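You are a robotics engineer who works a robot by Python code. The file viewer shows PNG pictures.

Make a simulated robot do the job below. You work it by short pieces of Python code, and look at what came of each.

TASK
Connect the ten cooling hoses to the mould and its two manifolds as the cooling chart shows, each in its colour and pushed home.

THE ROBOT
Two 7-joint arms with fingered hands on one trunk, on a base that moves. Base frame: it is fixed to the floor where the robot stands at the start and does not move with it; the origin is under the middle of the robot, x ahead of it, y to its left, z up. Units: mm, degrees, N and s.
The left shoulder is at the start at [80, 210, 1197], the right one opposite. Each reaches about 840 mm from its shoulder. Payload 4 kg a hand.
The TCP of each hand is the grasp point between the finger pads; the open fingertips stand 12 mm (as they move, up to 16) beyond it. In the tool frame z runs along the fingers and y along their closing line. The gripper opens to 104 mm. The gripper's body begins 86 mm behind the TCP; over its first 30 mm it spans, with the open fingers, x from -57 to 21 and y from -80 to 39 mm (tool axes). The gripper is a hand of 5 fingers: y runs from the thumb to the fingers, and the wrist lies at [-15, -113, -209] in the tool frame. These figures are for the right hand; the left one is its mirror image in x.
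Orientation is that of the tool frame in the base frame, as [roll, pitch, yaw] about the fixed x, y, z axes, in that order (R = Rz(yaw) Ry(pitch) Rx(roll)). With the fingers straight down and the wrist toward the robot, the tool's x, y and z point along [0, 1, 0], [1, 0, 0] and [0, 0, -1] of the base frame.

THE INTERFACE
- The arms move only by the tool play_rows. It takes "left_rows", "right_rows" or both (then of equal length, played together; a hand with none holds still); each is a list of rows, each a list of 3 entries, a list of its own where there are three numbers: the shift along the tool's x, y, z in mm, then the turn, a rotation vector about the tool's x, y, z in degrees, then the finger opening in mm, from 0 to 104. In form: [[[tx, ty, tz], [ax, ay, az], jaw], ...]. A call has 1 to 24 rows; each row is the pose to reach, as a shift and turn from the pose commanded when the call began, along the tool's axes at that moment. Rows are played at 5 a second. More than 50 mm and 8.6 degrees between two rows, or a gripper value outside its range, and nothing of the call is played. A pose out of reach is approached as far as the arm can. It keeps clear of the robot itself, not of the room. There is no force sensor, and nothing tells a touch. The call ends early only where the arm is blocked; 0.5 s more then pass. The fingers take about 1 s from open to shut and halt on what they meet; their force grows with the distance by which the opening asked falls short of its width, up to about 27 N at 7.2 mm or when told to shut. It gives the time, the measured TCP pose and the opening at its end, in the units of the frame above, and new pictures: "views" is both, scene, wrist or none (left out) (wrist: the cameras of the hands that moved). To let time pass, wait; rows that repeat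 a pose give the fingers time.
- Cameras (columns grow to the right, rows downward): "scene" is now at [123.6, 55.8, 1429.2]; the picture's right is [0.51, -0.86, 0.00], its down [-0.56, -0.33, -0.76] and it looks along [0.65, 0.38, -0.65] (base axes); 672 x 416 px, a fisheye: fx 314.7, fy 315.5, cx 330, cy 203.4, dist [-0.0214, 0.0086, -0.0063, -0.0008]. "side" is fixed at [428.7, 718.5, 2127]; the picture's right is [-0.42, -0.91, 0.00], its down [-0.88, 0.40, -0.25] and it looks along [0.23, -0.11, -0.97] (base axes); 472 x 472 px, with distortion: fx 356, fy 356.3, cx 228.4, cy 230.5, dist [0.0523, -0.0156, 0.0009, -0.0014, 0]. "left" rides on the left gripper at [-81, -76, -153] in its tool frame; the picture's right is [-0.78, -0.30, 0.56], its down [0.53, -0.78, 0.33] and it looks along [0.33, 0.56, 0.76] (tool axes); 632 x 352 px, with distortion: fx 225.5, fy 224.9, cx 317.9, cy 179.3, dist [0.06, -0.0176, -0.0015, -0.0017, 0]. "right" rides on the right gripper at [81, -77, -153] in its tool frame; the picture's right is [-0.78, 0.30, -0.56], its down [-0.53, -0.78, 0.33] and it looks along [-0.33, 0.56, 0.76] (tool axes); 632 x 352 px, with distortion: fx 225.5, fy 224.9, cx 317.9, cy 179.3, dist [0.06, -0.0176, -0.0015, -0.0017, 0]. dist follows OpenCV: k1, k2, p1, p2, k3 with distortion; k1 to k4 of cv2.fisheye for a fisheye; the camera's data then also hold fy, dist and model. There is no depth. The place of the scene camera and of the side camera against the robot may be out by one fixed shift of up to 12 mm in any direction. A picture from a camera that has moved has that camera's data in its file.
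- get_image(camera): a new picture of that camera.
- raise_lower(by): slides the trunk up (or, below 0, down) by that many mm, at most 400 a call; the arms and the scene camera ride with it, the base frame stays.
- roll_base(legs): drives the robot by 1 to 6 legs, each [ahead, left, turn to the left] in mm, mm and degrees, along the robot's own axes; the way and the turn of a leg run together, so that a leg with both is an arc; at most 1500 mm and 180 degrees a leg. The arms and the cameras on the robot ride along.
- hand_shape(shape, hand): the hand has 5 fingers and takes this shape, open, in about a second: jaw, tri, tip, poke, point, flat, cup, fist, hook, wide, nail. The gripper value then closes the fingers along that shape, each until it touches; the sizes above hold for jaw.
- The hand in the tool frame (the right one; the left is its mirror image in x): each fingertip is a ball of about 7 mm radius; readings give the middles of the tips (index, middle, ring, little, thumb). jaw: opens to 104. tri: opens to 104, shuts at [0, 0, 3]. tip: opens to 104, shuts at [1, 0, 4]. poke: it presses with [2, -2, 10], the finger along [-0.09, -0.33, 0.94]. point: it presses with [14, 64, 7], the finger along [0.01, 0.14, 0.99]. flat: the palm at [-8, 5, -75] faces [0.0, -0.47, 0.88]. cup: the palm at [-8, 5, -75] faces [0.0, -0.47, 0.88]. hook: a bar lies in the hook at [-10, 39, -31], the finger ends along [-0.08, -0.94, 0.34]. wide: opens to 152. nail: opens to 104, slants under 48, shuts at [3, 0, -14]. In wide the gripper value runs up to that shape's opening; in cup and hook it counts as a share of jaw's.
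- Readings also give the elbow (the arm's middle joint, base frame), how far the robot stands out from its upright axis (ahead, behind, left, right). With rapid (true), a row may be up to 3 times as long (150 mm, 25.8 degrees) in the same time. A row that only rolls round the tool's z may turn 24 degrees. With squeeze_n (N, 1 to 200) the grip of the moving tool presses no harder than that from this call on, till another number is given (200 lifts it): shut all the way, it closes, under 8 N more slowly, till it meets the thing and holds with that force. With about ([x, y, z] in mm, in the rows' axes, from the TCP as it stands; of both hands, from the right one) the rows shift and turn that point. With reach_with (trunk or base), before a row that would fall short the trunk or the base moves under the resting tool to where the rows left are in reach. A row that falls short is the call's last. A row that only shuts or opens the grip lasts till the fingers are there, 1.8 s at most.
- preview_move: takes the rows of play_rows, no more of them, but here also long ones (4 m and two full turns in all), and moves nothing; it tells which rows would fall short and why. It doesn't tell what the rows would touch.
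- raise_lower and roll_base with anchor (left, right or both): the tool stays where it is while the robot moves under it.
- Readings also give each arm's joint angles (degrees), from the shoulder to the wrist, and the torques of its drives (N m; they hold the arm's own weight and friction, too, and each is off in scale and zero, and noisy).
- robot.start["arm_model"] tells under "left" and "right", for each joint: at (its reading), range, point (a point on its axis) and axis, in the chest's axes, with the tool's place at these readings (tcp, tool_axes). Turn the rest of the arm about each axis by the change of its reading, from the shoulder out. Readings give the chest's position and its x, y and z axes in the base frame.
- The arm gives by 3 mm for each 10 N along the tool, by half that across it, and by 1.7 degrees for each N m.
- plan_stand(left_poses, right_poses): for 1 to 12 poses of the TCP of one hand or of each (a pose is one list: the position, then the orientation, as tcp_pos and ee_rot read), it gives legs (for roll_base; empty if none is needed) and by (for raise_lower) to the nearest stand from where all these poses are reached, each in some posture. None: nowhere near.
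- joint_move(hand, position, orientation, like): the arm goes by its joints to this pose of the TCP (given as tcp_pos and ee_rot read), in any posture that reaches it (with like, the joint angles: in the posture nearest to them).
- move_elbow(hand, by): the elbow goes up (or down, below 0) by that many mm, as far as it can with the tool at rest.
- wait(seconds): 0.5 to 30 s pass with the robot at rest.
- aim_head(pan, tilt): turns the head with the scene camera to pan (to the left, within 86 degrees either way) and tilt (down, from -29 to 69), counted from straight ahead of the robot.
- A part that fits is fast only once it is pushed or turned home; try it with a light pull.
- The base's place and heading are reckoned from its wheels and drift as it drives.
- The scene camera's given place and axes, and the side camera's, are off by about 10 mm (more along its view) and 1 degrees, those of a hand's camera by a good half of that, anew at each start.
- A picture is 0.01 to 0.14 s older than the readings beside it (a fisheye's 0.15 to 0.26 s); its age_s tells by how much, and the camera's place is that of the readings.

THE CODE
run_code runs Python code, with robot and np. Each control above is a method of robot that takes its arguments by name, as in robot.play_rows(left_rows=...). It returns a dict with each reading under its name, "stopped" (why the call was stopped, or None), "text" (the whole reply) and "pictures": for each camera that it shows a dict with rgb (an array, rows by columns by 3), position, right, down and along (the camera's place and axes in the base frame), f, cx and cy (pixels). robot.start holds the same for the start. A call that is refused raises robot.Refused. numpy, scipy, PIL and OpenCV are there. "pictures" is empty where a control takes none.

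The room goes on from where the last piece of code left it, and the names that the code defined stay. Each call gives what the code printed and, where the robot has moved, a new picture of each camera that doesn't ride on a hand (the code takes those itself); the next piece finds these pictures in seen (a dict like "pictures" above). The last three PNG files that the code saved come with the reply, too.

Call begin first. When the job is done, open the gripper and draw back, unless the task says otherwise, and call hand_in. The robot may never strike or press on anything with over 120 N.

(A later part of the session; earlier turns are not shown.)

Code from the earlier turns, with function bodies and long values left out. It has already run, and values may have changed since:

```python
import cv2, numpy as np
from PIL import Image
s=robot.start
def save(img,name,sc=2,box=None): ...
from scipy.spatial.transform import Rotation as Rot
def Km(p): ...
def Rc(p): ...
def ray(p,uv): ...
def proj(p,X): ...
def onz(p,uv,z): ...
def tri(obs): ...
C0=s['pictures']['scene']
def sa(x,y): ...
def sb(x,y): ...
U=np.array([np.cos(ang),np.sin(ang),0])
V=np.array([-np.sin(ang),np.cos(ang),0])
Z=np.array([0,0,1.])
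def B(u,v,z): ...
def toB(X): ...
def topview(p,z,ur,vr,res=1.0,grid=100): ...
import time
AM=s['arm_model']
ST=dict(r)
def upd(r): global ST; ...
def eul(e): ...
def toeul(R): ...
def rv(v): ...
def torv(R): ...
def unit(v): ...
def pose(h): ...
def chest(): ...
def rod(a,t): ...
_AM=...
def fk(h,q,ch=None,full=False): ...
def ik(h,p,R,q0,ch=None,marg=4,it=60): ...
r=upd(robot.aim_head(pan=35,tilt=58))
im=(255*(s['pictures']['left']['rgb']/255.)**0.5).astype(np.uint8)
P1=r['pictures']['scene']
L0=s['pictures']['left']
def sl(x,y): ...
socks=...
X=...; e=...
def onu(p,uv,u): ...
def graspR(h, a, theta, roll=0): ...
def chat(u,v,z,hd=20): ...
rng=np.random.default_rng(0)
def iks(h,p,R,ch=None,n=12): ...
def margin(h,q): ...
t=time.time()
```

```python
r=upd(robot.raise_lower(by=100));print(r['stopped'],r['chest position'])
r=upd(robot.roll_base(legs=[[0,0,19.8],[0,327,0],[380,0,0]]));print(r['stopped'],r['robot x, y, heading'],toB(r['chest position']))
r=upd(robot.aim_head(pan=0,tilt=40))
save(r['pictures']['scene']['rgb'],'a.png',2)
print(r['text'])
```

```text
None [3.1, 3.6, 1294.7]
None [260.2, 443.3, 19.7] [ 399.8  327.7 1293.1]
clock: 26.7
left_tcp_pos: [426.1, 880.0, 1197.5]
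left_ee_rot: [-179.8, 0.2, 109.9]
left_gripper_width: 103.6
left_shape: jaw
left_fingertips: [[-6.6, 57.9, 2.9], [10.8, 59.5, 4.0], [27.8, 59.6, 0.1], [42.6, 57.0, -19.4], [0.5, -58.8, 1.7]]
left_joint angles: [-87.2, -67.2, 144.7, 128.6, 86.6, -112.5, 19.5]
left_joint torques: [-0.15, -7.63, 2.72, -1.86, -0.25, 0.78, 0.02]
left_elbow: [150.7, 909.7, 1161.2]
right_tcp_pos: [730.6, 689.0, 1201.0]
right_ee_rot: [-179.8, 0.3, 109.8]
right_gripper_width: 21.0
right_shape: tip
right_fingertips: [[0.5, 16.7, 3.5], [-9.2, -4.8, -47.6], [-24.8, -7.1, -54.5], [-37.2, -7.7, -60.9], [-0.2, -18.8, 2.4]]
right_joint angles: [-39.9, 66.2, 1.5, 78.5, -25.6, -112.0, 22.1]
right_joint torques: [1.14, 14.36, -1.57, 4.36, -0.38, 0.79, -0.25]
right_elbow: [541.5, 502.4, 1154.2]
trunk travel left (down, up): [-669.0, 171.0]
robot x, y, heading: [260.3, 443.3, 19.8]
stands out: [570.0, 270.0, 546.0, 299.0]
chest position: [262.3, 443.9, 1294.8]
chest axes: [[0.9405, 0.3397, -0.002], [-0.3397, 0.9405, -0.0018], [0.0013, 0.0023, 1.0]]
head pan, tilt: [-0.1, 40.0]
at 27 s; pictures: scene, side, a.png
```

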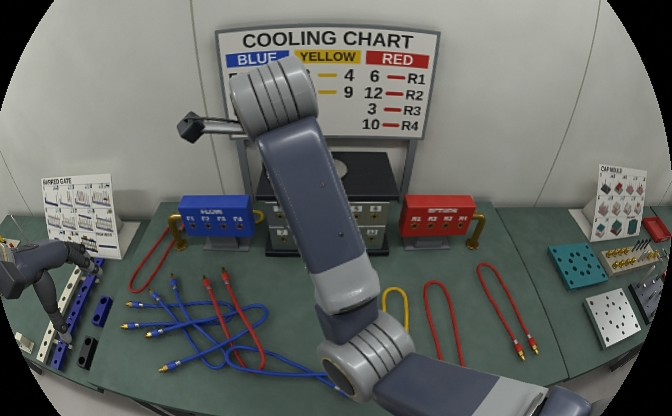

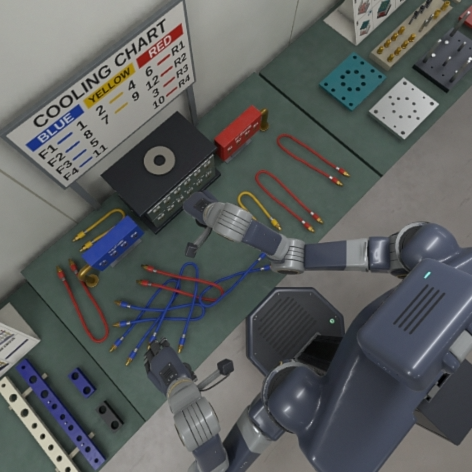

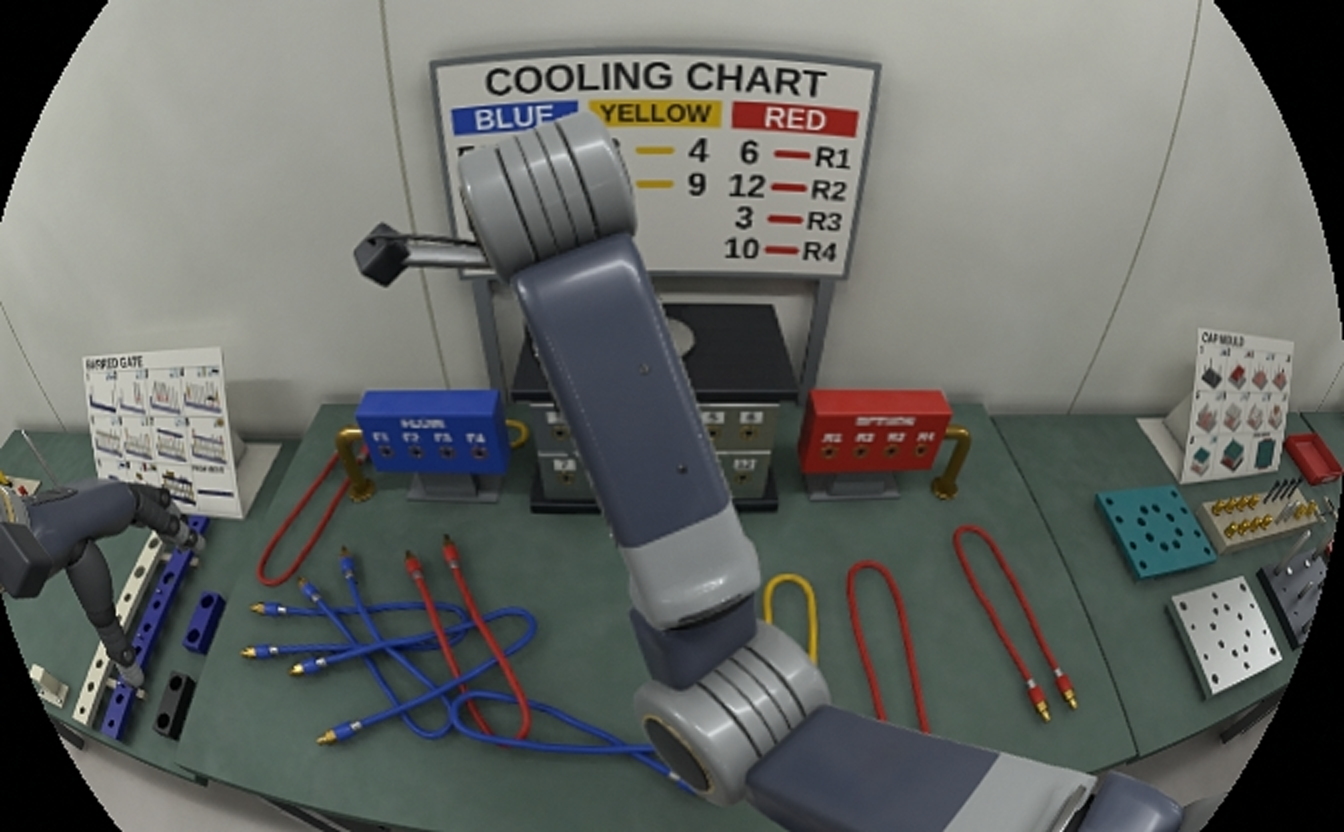

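```python
CMD={h:pose(h) for h in['left','right']}
JAW={'left':104,'right':20}
def sync(h): CMD[h]=pose(h)
def mkrows(h,way,step=30,astep=6):
    # way: list of (p,R,jaw); returns absolute poses list
    p0,R0=CMD[h];j0=JAW[h];out=[]
    for (p,R,j) in way:
        p=p0 if p is None else np.array(p,float);R=R0 if R is None else R;j=j0 if j is None else j
        w=torv(R0.T@R);n=int(max(1,np.ceil(np.linalg.norm(p-p0)/step),np.ceil(np.linalg.norm(w)/astep)))
        for k in range(1,n+1): out.append((p0+(p-p0)*k/n,R0@rv(w*k/n),j0+(j-j0)*k/n))
        p0,R0,j0=p,R,j
    return out
def rel(h,ps):
    p0,R0=CMD[h]
    return [[[float(a) for a in R0.T@(p-p0)],[float(a) for a in torv(R0.T@R)],float(j)] for p,R,j in ps]
def play(P,quiet=False,**kw):
    # P: dict hand-> list of absolute poses
    n=max(len(v) for v in P.values())
    P={h:v+[v[-1]]*(n-len(v)) for h,v in P.items()}
    for i in range(0,n,18):
        r=upd(robot.play_rows(**{h+'_rows':rel(h,v[i:i+18]) for h,v in P.items()},views='none',**kw))
        for h,v in P.items():
            l=v[i:i+18][-1];CMD[h]=(l[0],l[1]);JAW[h]=l[2]
        if r['stopped']:
            print('STOPPED',r['stopped'])
            for h in P: sync(h)
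            raise RuntimeError('stopped: '+str(r['stopped']))
    if not quiet:
        for h in P: rep(h)
    return r
def dev(h):
    p,R=pose(h);return toB(p-CMD[h][0]),toB(torv(R@CMD[h][1].T))
def rep(h):
    d,a=dev(h);print(h,'at',toB(pose(h)[0]),'dev',d,a,'w',ST[h+'_gripper_width'],'q',np.round(ST[h+'_joint angles']).astype(int),'elb',toB(ST[h+'_elbow']).round())
def go(h,p=None,R=None,jaw=None,step=30,astep=6,quiet=False,**kw):
    return play({h:mkrows(h,[(p,R,jaw)],step,astep)},quiet,**kw)
def path(h,way,step=30,astep=6,quiet=False,**kw):
    return play({h:mkrows(h,way,step,astep)},quiet,**kw)
def shift(h,du=0,dv=0,dz=0,**kw): return go(h,CMD[h][0]+B(du,dv,dz),**kw)
def jmove(h,p,R,like=None):
    kw={} if like is None else {'like':[float(x) for x in like]}
    r=upd(robot.joint_move(hand=h,position=[float(x) for x in p],orientation=[float(x) for x in toeul(R)],**kw))
    CMD[h]=(np.array(p,float),R)
    if r['stopped']: print('STOPPED',r['stopped']);sync(h);raise RuntimeError('stopped')
    rep(h);return r
def cam(c):
    r=upd(robot.get_image(camera=c));p=dict(r['pictures'][c]);p['name']=c
    if c in('left','right'): p['tool']=pose(c);p['cmd']=CMD[c]
    p['chest']=chest();p['head']=ST['head pan, tilt']
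    return p
# collision model (bench frame boxes)
BOX={'table':[(628,1290),(-1500,2200),(835,876)],'mould':[(1058,1250),(165,500),(876,1090)],'blue':[(1068,1140),(520,780),(876,1055)],'red':[(1068,1140),(-110,150),(876,1055)],'chart':[(1265,1400),(-1500,2200),(876,2000)]}
def handpts(h):
    m=1 if h=='right' else -1
    P=[(0,17,3,8),(0,-17,3,8),(5,25,-25,10),(0,-28,-25,11),(8,32,-50,11),(0,-38,-55,16),(-9,25,-45,11),(-26,15,-45,11),(-42,12,-50,11),(-40,20,-75,16),(5,20,-80,16),(0,-40,-90,24),(-35,-20,-105,24),(-15,-60,-140,42),(-15,-85,-175,44),(81,-77,-153,24),(50,-80,-160,12)]
    P=np.array(P,float);P[:,0]*=m;return P
def bodypts(h,q,ch=None):
    p,R,pts,axs=fk(h,q,ch,True);H=handpts(h)
    out=[np.c_[p+H[:,:3]@R.T,H[:,3]]]
    out.append(np.array([np.r_[pts[5]+(pts[3]-pts[5])*t,50] for t in np.linspace(0,1,6)]))
    out.append(np.array([np.r_[pts[3]+(pts[1]-pts[3])*t,50] for t in np.linspace(0.2,0.8,4)]))
    return np.vstack(out)
def clear(S,skip=0):
    S=S[skip:];X=toB(S[:,:3]);best=(1e9,None,None)
    for n,b in BOX.items():
        b=np.array(b,float);d=np.linalg.norm(np.maximum(np.maximum(b[:,0]-X,X-b[:,1]),0),axis=1)-S[:,3]
        i=d.argmin()
        if d[i]<best[0]:best=(round(float(d[i]),1),n,int(i+skip))
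    return best
def listik(h,p,R,n=16,ch=None):
    o=iks(h,p,R,ch,n);o.sort(key=lambda q:-margin(h,q))
    for q in o: print(q.round().astype(int),int(margin(h,q)),'elb',toB(fk(h,q,ch,True)[2][3]).round(),clear(bodypts(h,q,ch)))
    return o
o=listik('right',B(950,200,1030),graspR('right',U,55,20),20)
```

```text
[-69  59  76  95 -70 -71  89] 38 elb [ 550.  359. 1137.] (98.3, 'mould', 0)
[-66  53  69  95 115  77 -89] 37 elb [ 553.  338. 1109.] (98.3, 'mould', 0)
[-70  78  94  95 -86 -53  85] 36 elb [ 556.  398. 1234.] (98.4, 'mould', 1)
[-63  48  61  95 -60 -83  94] 32 elb [ 557.  315. 1085.] (98.3, 'mould', 1)
[-62  46  58  95 -58 -85  96] 30 elb [ 560.  305. 1077.] (98.3, 'mould', 1)
[  25   90 -105   95 -124   87    3] 28 elb [ 740.  -28. 1301.] (98.3, 'mould', 0)
[ -66   97  112   95 -106  -33   87] 27 elb [ 580.  394. 1338.] (98.3, 'mould', 1)
[-38  33  22  95 -40 -99 108] 15 elb [ 587.  211. 1033.] (98.3, 'mould', 0)
[-57 111 130  95  41  19 -73] 12 elb [ 612.  354. 1415.] (98.3, 'mould', 0)
[  26   61  -78   95 -155  106  -19] 8 elb [ 701.  -16. 1146.] (98.3, 'mould', 1)
[-53 116 137  95  19  16 -56] 8 elb [ 625.  334. 1437.] (98.3, 'mould', 1)
[ -54  115  135   95 -156  -17  121] 7 elb [ 623.  338. 1434.] (98.3, 'mould', 0)
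[  10  114 -135   95   79  -61 -166] 6 elb [ 736.   52. 1432.] (98.3, 'mould', 0)
[  17  108 -124   95   71  -70 -168] 4 elb [ 741.   18. 1396.] (98.3, 'mould', 1)
[ -6  33 -21  95 160 108 -56] 4 elb [ 622.  122. 1033.] (98.3, 'mould', 0)
at 27 s; pictures: none, as the robot has not moved
```

```python
pR=B(780,80,1170);RR=graspR('right',U,55,35)
q,e=ik('right',pR,RR,[25,80,-90,95,-124,87,3]);print(q,e)
pL=B(780,580,1170);RL=graspR('left',U,55,35)
o=listik('left',pL,RL,16)
go('right',B(800,250,1220))
try: jmove('right',pR,RR,q)
except robot.Refused as ex: print(ex)
```

```text
[ 77.5  90.6 -65.6 135.4 -99.1  97.5 -14.3] 0.003600873269804881
[-58 108  73 135 -89 -77  28] 11 elb [ 612.  282. 1384.] (274.2, 'table', 0)
[-57 106  72 135 -88 -80  28] 11 elb [ 618.  281. 1370.] (274.3, 'table', 0)
[-54  97  69 135 -84 -89  29] 11 elb [ 637.  283. 1327.] (274.3, 'table', 0)
[ -52   94   67  135   97   93 -151] 11 elb [ 644.  286. 1309.] (274.2, 'table', 0)
[  76   81  -61  135 -104  107  -19] 8 elb [ 532.  825. 1237.] (274.2, 'table', 0)
[  74   78  -59  135   75 -110  160] 4 elb [ 540.  820. 1222.] (274.3, 'table', 0)
[ -44   78   59  135  106  110 -147] 4 elb [ 672.  319. 1222.] (274.2, 'table', 0)
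[ -44   78   59  135  -74 -110   33] 4 elb [ 672.  319. 1222.] (274.2, 'table', 0)
[  74   77  -59  135   74 -111  160] 4 elb [ 541.  819. 1220.] (274.2, 'table', 0)
[  74   77  -59  135   74 -111  160] 4 elb [ 541.  819. 1220.] (274.1, 'table', 0)
[ -44   78   59  135  -74 -111   33] 4 elb [ 673.  320. 1220.] (274.3, 'table', 0)
[ -44   77   59  135  106  111 -147] 4 elb [ 673.  320. 1219.] (274.2, 'table', 0)
[  74   77  -59  135   74 -111  160] 4 elb [ 542.  818. 1218.] (274.2, 'table', 0)
right at [ 799.1  249.8 1216.5] dev [-0.9 -0.2 -3.5] [ 0.2 -0.3  0.1] w 21.0 q [ -65   71   36  118  -68 -116  -28] elb [ 581.  372. 1180.]
it found no way there; nothing moved
at 28 s; pictures: scene, side
```

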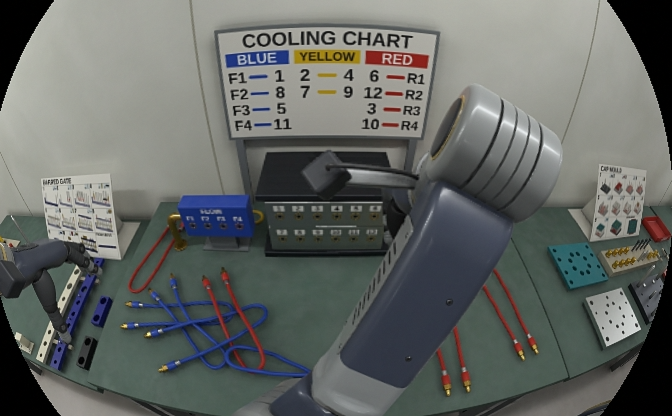

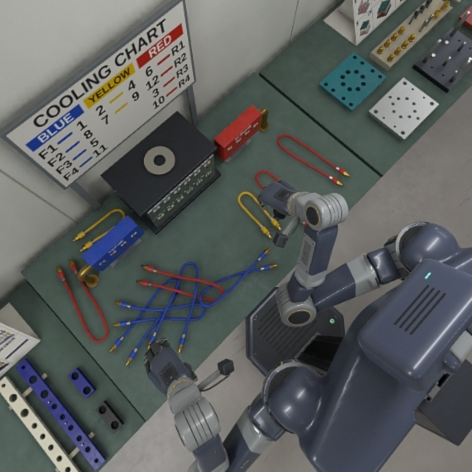

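```python
def qnow(h): return np.array(ST[h+'_joint angles'],float)
def jpath(h,qs,n=3,do=True):
    q0=qnow(h)
    for qT in qs:
        qT=np.array(qT,float)
        for t in np.linspace(0,1,n+1)[1:]:
            q=q0+(qT-q0)*t;p,R=fk(h,q)
            if do: jmove(h,p,R,q)
            else: print(q.round(),toB(p).round(),toB(fk(h,q,None,True)[2][5]).round(),clear(bodypts(h,q)))
        q0=qT
QR=[[0,62,0,85,-40,-90,0],[35,78,-85,100,-115,80,0]]
jpath('right',QR,4,False)
QL=[[-70,-50,144,110,86,-90,10]]
print(qnow('left'))
for qq in [[35,78,-85,100,-115,80,0],[-35,-78,85,100,115,80,0],[35,-78,85,100,115,80,0],[-35,78,85,100,115,80,0]]:
    p,R,pts,_=fk('left',qq,None,True);print(qq,toB(p),toB(pts[3]),toB(R.T).round(2).tolist())
p,R,pts,_=fk('right',QR[1],None,True);print(toB(p),toB(pts[3]),toB(R.T).round(2).tolist())
```

```text
[ -49.   69.   27.  110.  -61. -109.  -21.] [ 872.  193. 1255.] [ 726.  224. 1441.] (228.2, 'mould', 0)
[ -32.   67.   18.  102.  -54. -103.  -14.] [ 933.  131. 1279.] [ 775.  206. 1441.] (215.8, 'mould', 0)
[-16.  64.   9.  93. -47. -96.  -7.] [ 982.   59. 1284.] [ 828.  171. 1427.] (219.3, 'table', 22)
[  0.  62.   0.  85. -40. -90.   0.] [1015.  -27. 1264.] [ 875.  114. 1397.] (202.3, 'red', 1)
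[  9.  66. -21.  89. -59. -48.   0.] [1015.   29. 1532.] [ 853.  158. 1415.] (228.1, 'table', 22)
[ 18.  70. -42.  92. -78.  -5.   0.] [ 954.  284. 1583.] [ 836.  197. 1395.] (250.7, 'table', 22)
[ 26.  74. -64.  96. -96.  38.   0.] [ 934.  428. 1333.] [ 827.  216. 1342.] (223.1, 'mould', 4)
[  35.   78.  -85.  100. -115.   80.    0.] [ 923.  265. 1064.] [ 816.  205. 1269.] (124.1, 'mould', 1)
[ -87.4  -67.4  144.8  128.5   86.7 -112.5   19.6]
[35, 78, -85, 100, -115, 80, 0] [ 923.   382.5 1064.5] [ 703.5  718.6 1229.3] [[-0.86, -0.45, -0.24], [-0.1, 0.61, -0.79], [0.5, -0.65, -0.57]]
[-35, -78, 85, 100, 115, 80, 0] [ 424.9 1031.3 1406.5] [ 222.8  687.5 1232.3] [[-0.57, 0.55, -0.61], [-0.78, -0.13, 0.61], [0.25, 0.83, 0.5]]
[35, -78, 85, 100, 115, 80, 0] [  -9.2  658.1 1406. ] [ 244.8  350.5 1232.2] [[-0.71, -0.35, -0.61], [-0.14, -0.78, 0.61], [-0.69, 0.52, 0.5]]
[-35, 78, 85, 100, 115, 80, 0] [ 898.   698.6 1057.3] [ 702.6  349.7 1229.2] [[0.86, -0.46, 0.24], [-0.1, -0.61, -0.79], [0.51, 0.65, -0.57]]
[ 922.7  264.9 1064.3] [ 701.6  -70.2 1229. ] [[0.86, -0.46, 0.24], [-0.1, -0.61, -0.79], [0.51, 0.65, -0.57]]
at 28 s; pictures: none, as the robot has not moved
```

```python
QR=[[10,62,0,85,-40,-90,0],[55,80,-80,105,-110,80,0]]
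jpath('right',QR,3,True)
QL=[[-60,-10,90,125,40,-80,10],[10,40,0,105,-40,-80,0],[55,80,-80,105,-110,80,0]]
jpath('left',QL,3,False)
```

```text
right at [ 896.2  148.5 1265.7] dev [-0.2  0.1  1.1] [-0.3  0.1  0.2] w 21.1 q [-68  92  57 108 -86 -72 -30] elb [ 574.  398. 1297.]
right at [ 962.1   28.9 1287.3] dev [-0.8  0.9  0.1] [-0.1  0.1  0. ] w 21.1 q [-47  88  57  96 -83 -63 -25] elb [ 663.  347. 1272.]
right at [ 983.3 -117.3 1269. ] dev [-0.3  0.3  1.5] [ 0.1  0.3 -0. ] w 21.1 q [-32  95  73  86 -94 -42 -22] elb [ 720.  291. 1316.]
Traceback (most recent call last):
  File "code12", line 3, in <module>
    jpath('right',QR,3,True)
    ~~~~~^^^^^^^^^^^^^^^^^^^
  File "code11", line 9, in jpath
    if do: jmove(h,p,R,q)
           ~~~~~^^^^^^^^^
  File "code9", line 43, in jmove
    r=upd(robot.joint_move(hand=h,position=[float(x) for x in p],orientation=[float(x) for x in toeul(R)],**kw))
          ~~~~~~~~~~~~~~~~^^^^^^^^^^^^^^^^^^^^^^^^^^^^^^^^^^^^^^^^^^^^^^^^^^^^^^^^^^^^^^^^^^^^^^^^^^^^^^^^^^^^^
Refused: it found no way there; nothing moved
at 33 s; pictures: scene, side
```

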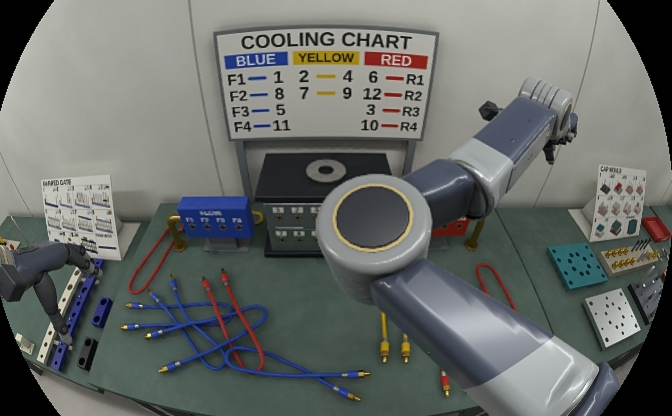

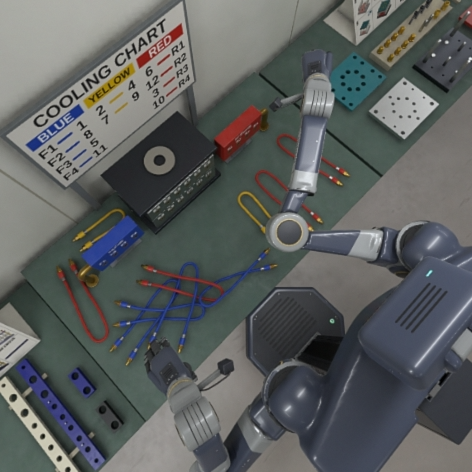

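```python
r=upd(robot.move_elbow(hand='right',by=-300));print(r['text'][:300]);rep('right')
def tryq(h,q):
    q=np.array(q,float);p,R=fk(h,q)
    try: jmove(h,p,R,q);return True
    except robot.Refused as ex: print('refused',q,ex);return False
for q in [[30,62,-35,85,-30,-45,0],[40,65,-50,85,-60,-20,0]]:
    print(toB(fk('right',q)[0]));tryq('right',q)
```

```text
clock: 34.7
left_tcp_pos: [426.3, 879.1, 1199.1]
left_ee_rot: [-179.8, 0.2, 110.0]
left_gripper_width: 103.6
left_shape: jaw
left_fingertips: [[-6.6, 57.9, 2.9], [10.8, 59.5, 4.0], [27.8, 59.6, 0.1], [42.6, 57.0, -19.4], [0.5, -58.8, 1.7]]
left_joint angles: [-87.2, -66.9, 144.9, 128.6, 86.5, -112.6
right at [ 983.  -117.8 1267.9] dev [-0.6 -0.2  0.4] [ 0.   0.2 -0.2] w 21.1 q [  4  63   9  85 -46 -87  -5] elb [ 732.  102. 1139.]
[1087.3  -50.6 1398.8]
right at [1087.2  -50.6 1398. ] dev [-0.1  0.  -0.8] [ 0.  -0.1  0.2] w 21.1 q [ 51  96 -84  86 -14 -60  46] elb [ 648. -126. 1324.]
[1073.    17.1 1470.1]
refused [ 40.  65. -50.  85. -60. -20.   0.] it found no way there; nothing moved
at 38 s; pictures: scene, side
```

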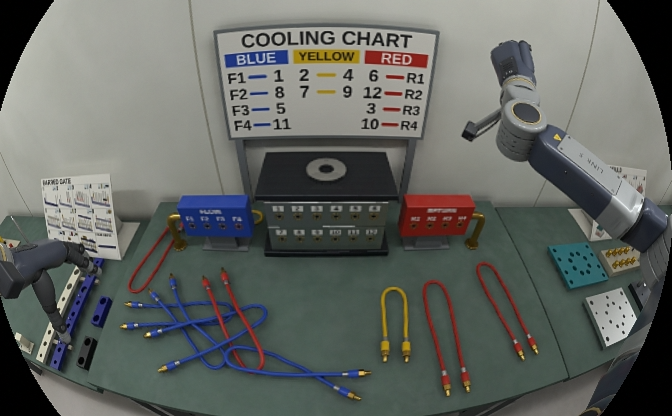

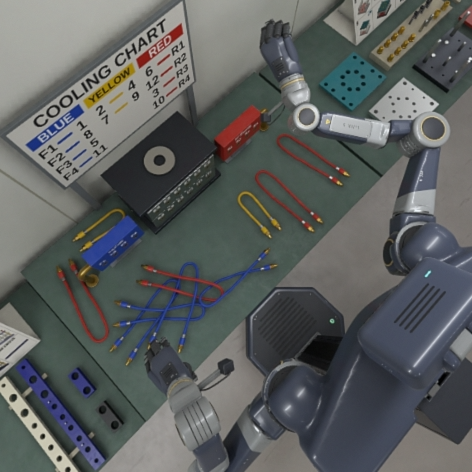

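```python
for q in [[51,96,-84,90,-30,-25,35],[51,96,-84,90,-50,25,20],[51,96,-84,95,-95,75,0]]:
    print(toB(fk('right',q)[0]),clear(bodypts('right',q)));tryq('right',q)
```

```text
[1092.7  111.5 1414.8] (157.0, 'chart', 0)
right at [1092.7  113.1 1414.8] dev [0.  1.6 0. ] [ 0.2  0.2 -0.2] w 21.1 q [ 52 100 -88  90 -33 -27  43] elb [ 642. -129. 1345.]
[1032.6  236.1 1298.7] (181.5, 'mould', 4)
right at [1032.2  237.1 1298. ] dev [-0.3  1.  -0.7] [-0.3  0.  -0.1] w 21.1 q [ 52  96 -84  90 -50  25  20] elb [ 645. -131. 1323.]
[ 969.8  131.  1147.1] (99.8, 'mould', 0)
right at [ 968.5  132.2 1147.5] dev [-1.3  1.2  0.4] [ 0.2 -0.1 -0.1] w 21.1 q [ 52  96 -84  96 -95  74   0] elb [ 642. -133. 1326.]
at 43 s; pictures: scene, side
```

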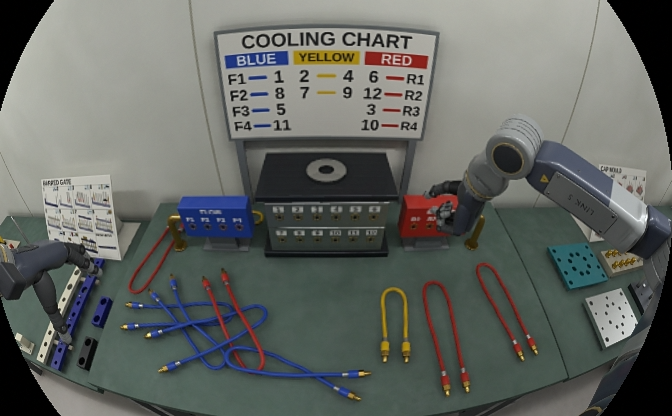

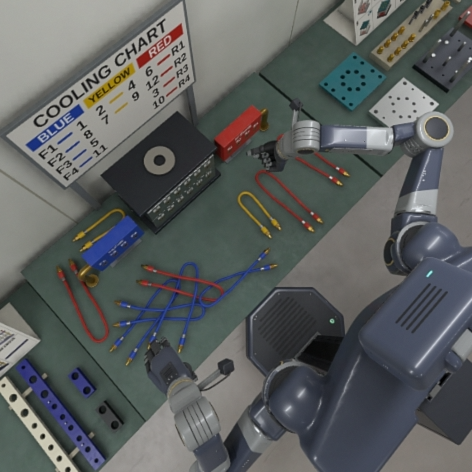

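```python
jpath('left',[[-60,-10,90,125,40,-80,10],[10,45,0,100,-40,-80,0]],3,False)
ok=False
for q in [[51,96,-84,86,-14,-60,46],[30,60,-20,100,-30,-90,0],[70,70,-50,120,0,-90,40],[10,45,0,100,-40,-80,0]]:
    print(toB(fk('left',q)[0]),clear(bodypts('left',q)))
    if tryq('left',q): break
```

```text
[ -78.  -48.  126.  128.   71. -102.   16.] [ 725.  679. 1116.] [ 607.  723. 1319.] (229.2, 'table', 0)
[-69. -29. 108. 126.  55. -91.  13.] [ 758.  645. 1049.] [ 625.  708. 1236.] (161.8, 'table', 1)
[-60. -10.  90. 125.  40. -80.  10.] [ 814.  587. 1028.] [ 653.  659. 1188.] (139.4, 'table', 1)
[-37.   8.  60. 117.  13. -80.   7.] [864. 577. 989.] [ 713.  617. 1169.] (101.4, 'table', 1)
[-13.  27.  30. 108. -13. -80.   3.] [ 941.  633. 1057.] [ 783.  595. 1231.] (100.4, 'table', 22)
[ 10.  45.   0. 100. -40. -80.   0.] [ 959.  762. 1224.] [ 825.  595. 1329.] (145.3, 'table', 22)
[1085.1  700.  1407.1] (159.9, 'chart', 0)
refused [ 51.  96. -84.  86. -14. -60.  46.] it found no way there; nothing moved
[ 933.7  802.7 1330.8] (205.5, 'table', 22)
refused [ 30.  60. -20. 100. -30. -90.   0.] it found no way there; nothing moved
[ 870.1  804.3 1356.2] (265.1, 'table', 22)
refused [ 70.  70. -50. 120.   0. -90.  40.] it found no way there; nothing moved
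[ 959.2  762.5 1223.9] (145.3, 'table', 22)
refused [ 10.  45.   0. 100. -40. -80.   0.] it found no way there; nothing moved
at 43 s; pictures: scene, side
```

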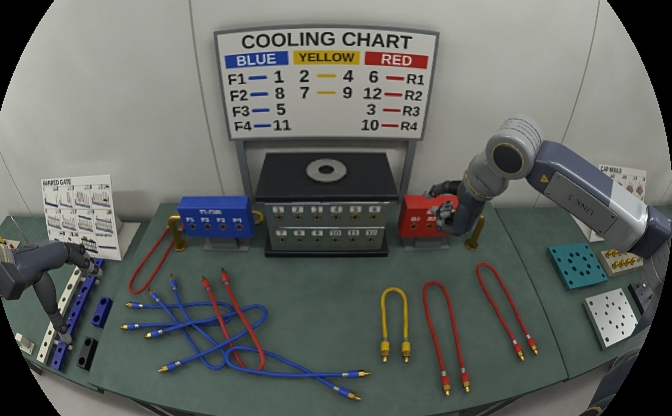

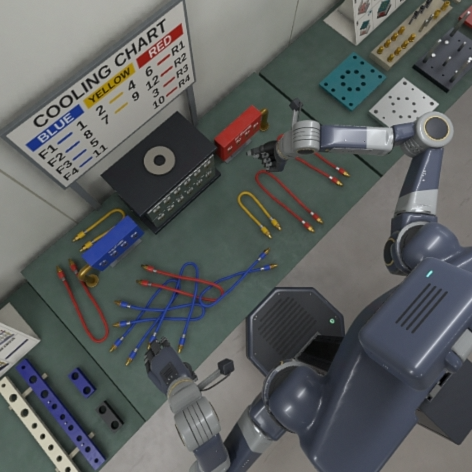

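```python
sync('left')
r=upd(robot.hand_shape(shape='tri',hand='left'));JAW['left']=40
r=upd(robot.hand_shape(shape='tri',hand='right'));JAW['right']=40
p,R=fk('left',[-60,-10,90,125,40,-85,10])
go('left',p,R)
for q in [[10,45,0,100,-40,-80,0],[30,60,-20,100,-30,-90,0],[30,25,0,115,0,-85,10]]:
    print(toB(fk('left',q)[0]),clear(bodypts('left',q)))
    if tryq('left',q): break
```

```text
left at [ 799.2  580.4 1016.5] dev [0.3 0.2 0.6] [-0.1  0.1 -0.1] w 39.3 q [-63 -18  89 125  44 -81  16] elb [ 419.  608. 1007.]
[ 959.7  761.5 1221.1] (142.6, 'table', 22)
left at [ 960.5  762.9 1221.4] dev [0.8 1.4 0.3] [-0.  -0.2  0.2] w 39.4 q [ 58  83 -77 100  11 -96  55] elb [ 614.  799. 1259.]
at 53 s; pictures: scene, side
```

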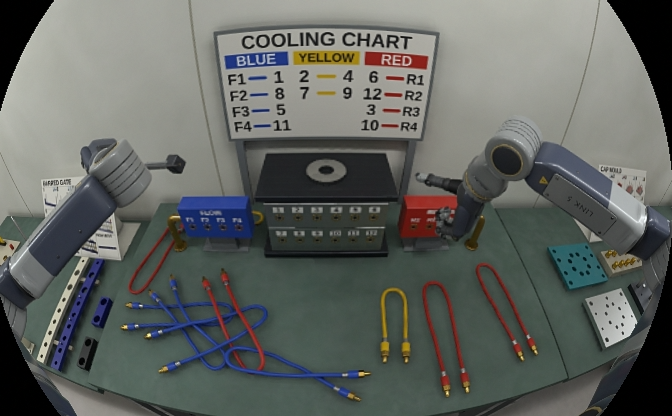

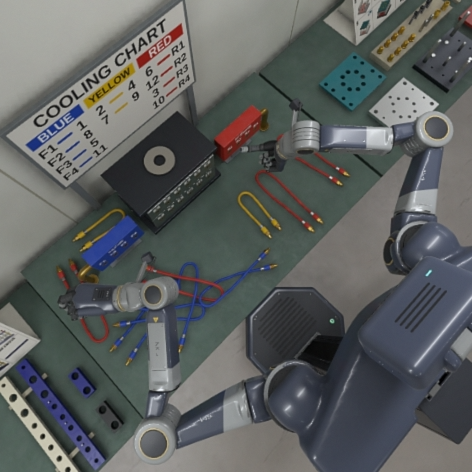

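```python
for q in [[53,96,-84,90,-14,-60,46],[51,96,-84,90,-30,-25,35],[51,96,-84,90,-50,25,20],[53,96,-84,97,-95,75,0]]:
    print(toB(fk('left',q)[0]),clear(bodypts('left',q)))
    if not tryq('left',q): break
go('right',jaw=40)
for h in['left','right']: save(cam(h)['rgb'],h+'.png',2)
```

```text
[1075.3  688.7 1405.1] (169.8, 'chart', 0)
left at [1075.8  688.6 1403.9] dev [ 0.5 -0.1 -1.2] [ 0.1  0.1 -0.1] w 39.4 q [ 53  98 -84  90 -13 -60  46] elb [ 641.  787. 1328.]
[1094.2  532.6 1414.3] (155.5, 'chart', 0)
left at [1095.3  532.7 1413. ] dev [ 1.1  0.1 -1.3] [ 0.  -0.2 -0. ] w 39.4 q [ 51 100 -88  90 -33 -28  43] elb [ 648.  773. 1344.]
[1033.7  408.4 1297.9] (180.4, 'mould', 4)
left at [1032.7  407.5 1297.4] dev [-0.9 -1.  -0.5] [-0.2 -0.1 -0.1] w 39.4 q [ 51  96 -85  91 -49  24  20] elb [ 649.  779. 1324.]
[ 962.7  521.  1147.6] (102.1, 'mould', 0)
left at [ 962.2  520.5 1148.5] dev [-0.5 -0.5  0.9] [-0.2 -0.2  0.1] w 39.4 q [ 53  96 -84  98 -95  74   1] elb [ 638.  786. 1326.]
right at [ 970.4  130.9 1148.2] dev [ 0.6 -0.1  1.1] [ 0.1 -0.1  0.1] w 37.8 q [ 52  96 -85  96 -95  74   0] elb [ 645. -131. 1325.]
at 62 s; pictures: scene, side, left.png, right.png
```

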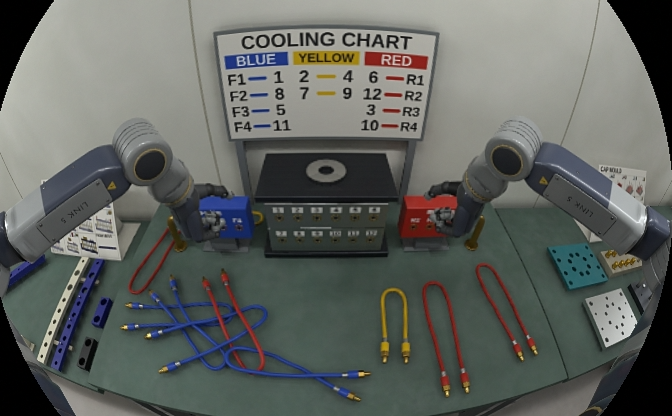

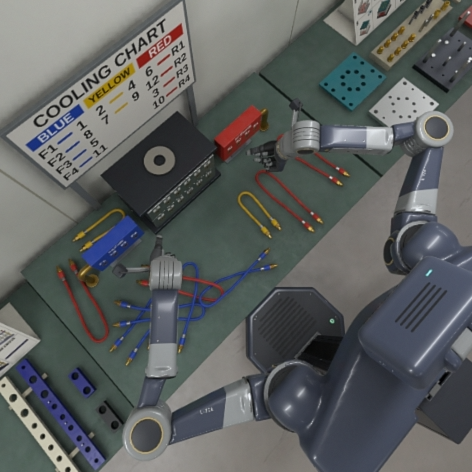

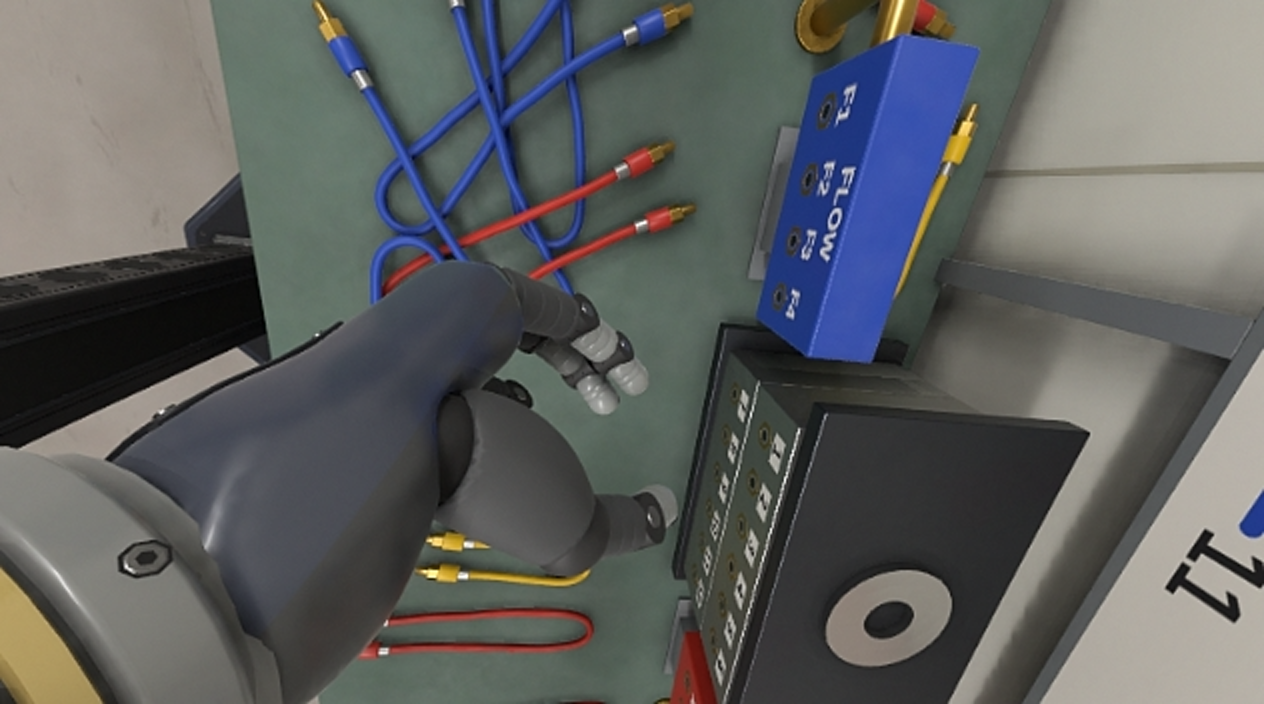

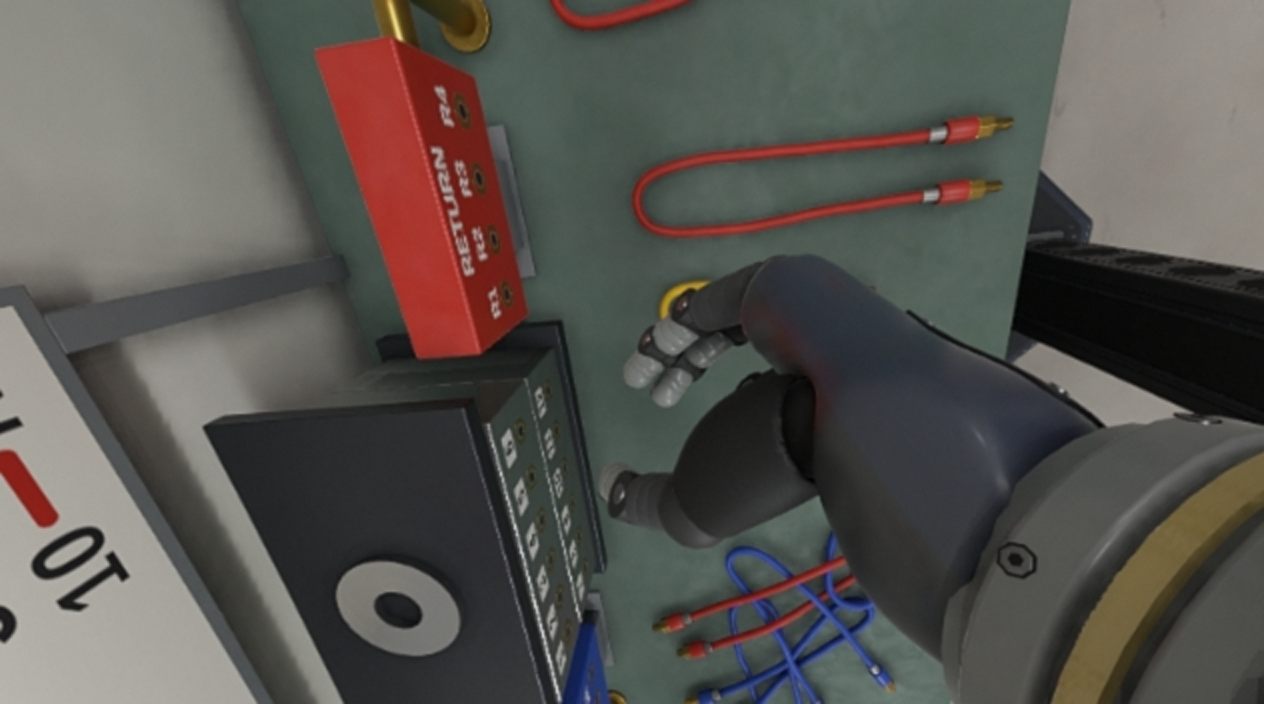

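```python
def sim(h,way,q=None,ch=None,verbose=False,skip=0):
    # follow a cartesian path with the model; returns worst clearance, margin, err
    q=qnow(h) if q is None else q;worst=(1e9,);me=0;mm=999
    for p,R,j in mkrows(h,way,40,10):
        q,e=ik(h,p,R,q,ch);c=clear(bodypts(h,q,ch),skip);worst=min(worst,c);me=max(me,e);mm=min(mm,margin(h,q))
    return dict(clear=worst,err=round(me,1),marg=round(mm),q=q.round().astype(int).tolist())
def Rz(d): return rv([0,0,d])
go('left',B(900,700,1200))
CAL=[]
poses=[((985,200,1010),25,0,20),((985,330,1010),15,0,50),((975,30,1010),20,-10,30),((990,200,1000),50,0,20)]
for (x,th,yaw,roll) in poses:
    p=B(*x);R=Rz(yaw)@graspR('right',U,th,roll)
    o=sim('right',[(p,R,None)]);print(o)
    if o['clear'][0]<15 or o['err']>2: print('skip');continue
    go('right',p,R);time.sleep(0.3);CAL.append(cam('right'))
for i,p in enumerate(CAL[:3]): save(p['rgb'],'c%d.png'%i,2)
```

```text
left at [ 899.4  698.9 1199.4] dev [-0.6 -1.1 -0.6] [ 0.1 -0.1  0.1] w 39.4 q [ 82  96 -73  95 -82  82 -30] elb [ 500.  834. 1325.]
{'clear': (62.4, 'mould', 0), 'err': 0.2, 'marg': 16, 'q': [13, 85, -123, 90, -148, 89, 41]}
right at [ 985.1  201.1 1010.5] dev [0.1 1.1 0.5] [-0.2  0.1 -0. ] w 39.6 q [  14   84 -122   91 -149   90   40] elb [ 759.   25. 1274.]
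{'clear': (62.0, 'mould', 1), 'err': 0.0, 'marg': 9, 'q': [1, 75, -109, 80, -155, 86, 62]}
right at [ 984.1  333.3 1009.7] dev [-0.9  3.3 -0.3] [-0.4  0.2  0. ] w 39.6 q [  -1   81 -115   81 -148   84   67] elb [ 771.  101. 1251.]
{'clear': (63.0, 'mould', 1), 'err': 0.0, 'marg': 10, 'q': [36, 93, -133, 99, -154, 75, 57]}
right at [ 974.2   29.6 1013. ] dev [-0.8 -0.4  3. ] [0.  0.1 0.3] w 39.6 q [  37   93 -133  100 -154   75   57] elb [ 704.  -72. 1324.]
{'clear': (58.1, 'mould', 0), 'err': 0.0, 'marg': 16, 'q': [15, 98, -123, 87, -119, 71, 14]}
right at [990.7 200.2 998.1] dev [ 0.7  0.2 -1.9] [0.1 0.  0.1] w 39.6 q [  16   98 -123   87 -120   71   14] elb [ 753.   16. 1347.]
at 73 s; pictures: scene, side, c0.png, c1.png, c2.png
```

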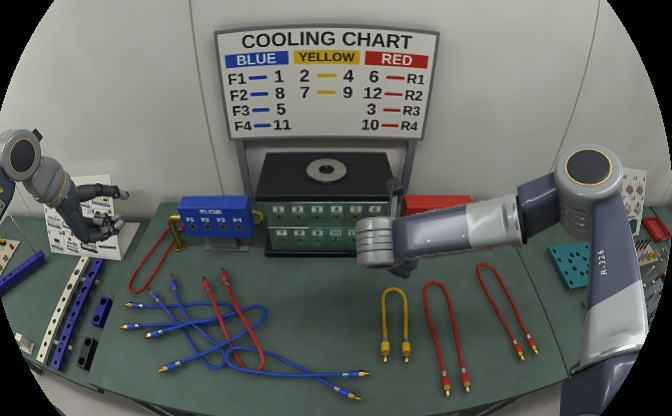

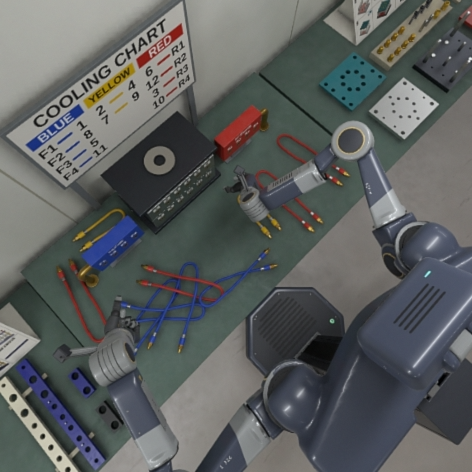

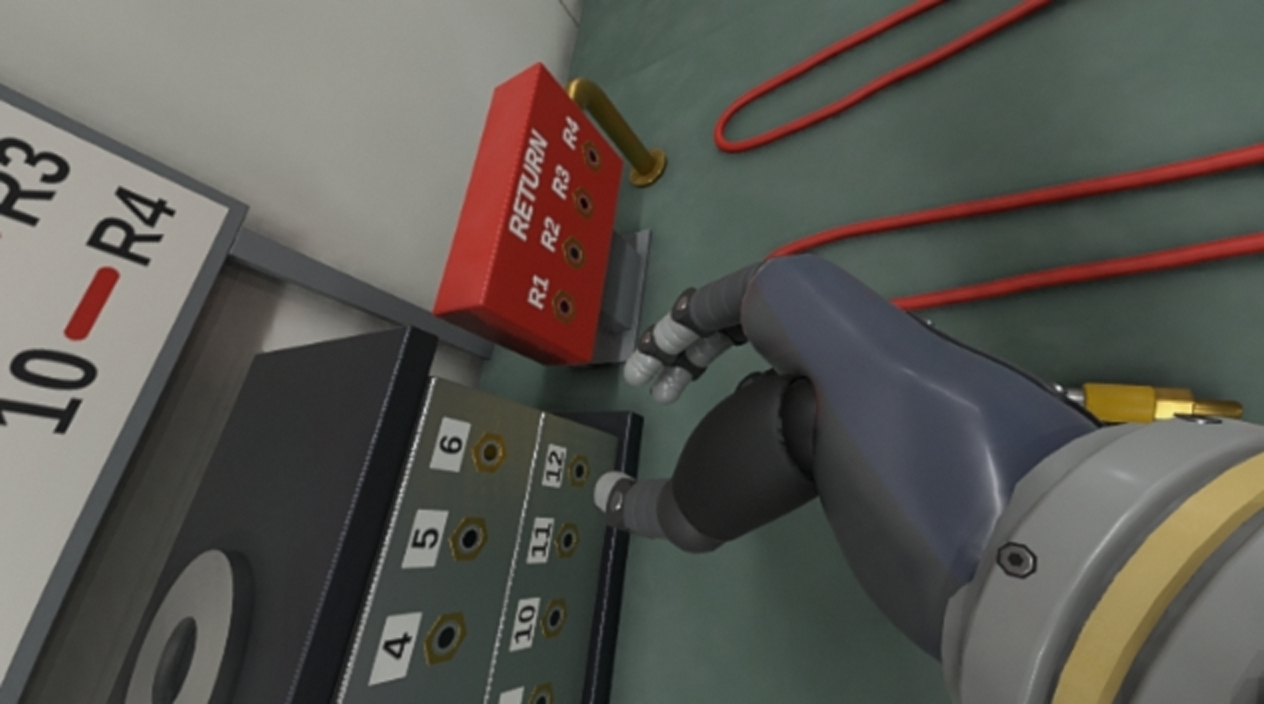

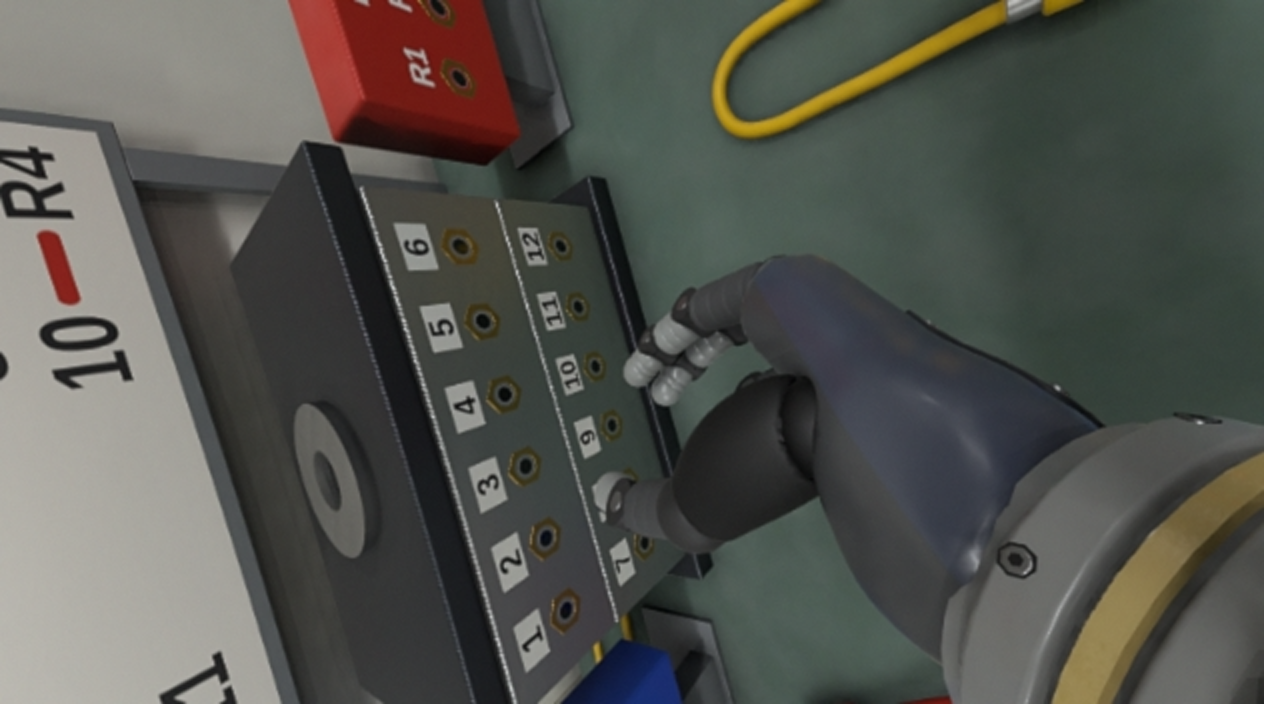

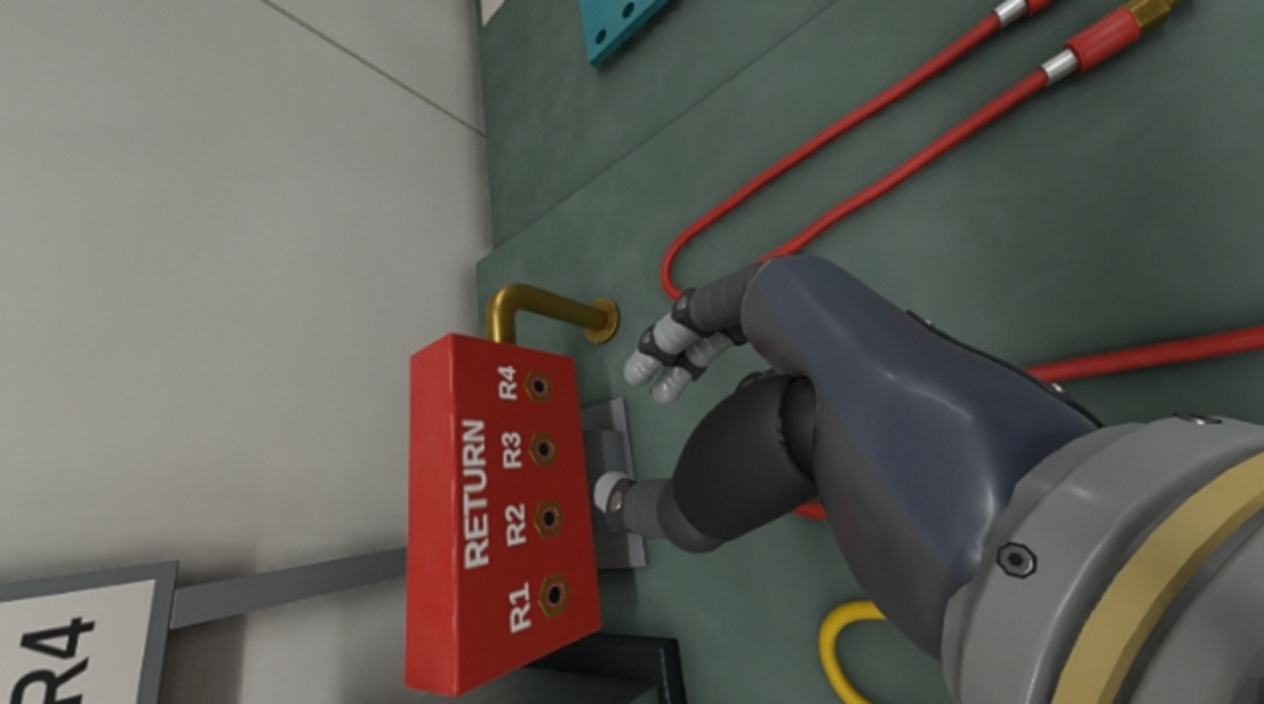

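```python
def h2(x,y): return (x/2-.25,y/2-.25)
ob={'6':[(0,(490,452)),(1,(460,246))],'5':[(0,(469,538)),(1,(483,321))],'4':[(0,(446,637)),(1,(504,394))],'12':[(0,(579,470)),(1,(561,246))],'10':[(0,(554,618)),(1,(595,366))],'R1':[(0,(564,305)),(1,(459,77)),(2,(553,595))],'R4':[(0,(592,156)),(2,(538,386))]}
for k,v in ob.items():
    X,e=tri([(CAL[i],h2(*uv)) for i,uv in v]);print(k,toB(X),e)
def faceview(p,u,vr,zr,res=0.25,interp=cv2.INTER_CUBIC):
    vs=np.arange(vr[1],vr[0]-1e-6,-res);zs=np.arange(zr[1],zr[0]-1e-6,-res)
    vv,zz=np.meshgrid(vs,zs)
    X=u*U+vv[...,None]*V+zz[...,None]*Z
    uv=fproj(p,X.reshape(-1,3)).reshape(len(zs),len(vs),2).astype(np.float32)
    return cv2.remap(p['rgb'],uv[...,0],uv[...,1],interp)
def fproj(p,X):
    if p.get('model')=='fisheye': return proj(p,X)
    c=(np.array(X,float).reshape(-1,3)-p['position'])@Rc(p);zc=np.maximum(c[:,2],1e-3)
    x=c[:,0]/zc;y=c[:,1]/zc;r2=x*x+y*y;k=p['dist'];bad=(r2>3.2)|(c[:,2]<=1);r2=np.minimum(r2,3.2)
    f=1+k[0]*r2+k[1]*r2*r2+k[4]*r2**3
    xd=x*f+2*k[2]*x*y+k[3]*(r2+2*x*x);yd=y*f+k[2]*(r2+2*y*y)+2*k[3]*x*y
    o=np.c_[p['f']*xd+p['cx'],p['fy']*yd+p['cy']];o[bad]=-1000
    return o
Image.fromarray(faceview(CAL[1],1070,(170,480),(900,1070),0.25)).save('a.png')
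```

```text
6 [1109.6  204.1  981.5] [0.4, 0.4]
5 [1110.6  252.4  981.2] [0.2, 0.2]
4 [1108.3  300.4  983.1] [0.5, 0.5]
12 [1111.7  203.8  895.3] [0.6, 0.6]
10 [1107.8  300.6  900.5] [0.3, 0.3]
R1 [1098.    97.3  954.8] [2.5, 2.1, 0.9]
R4 [1096.2  -35.   955.8] [0.1, 0.1]
at 73 s; pictures: a.png
```

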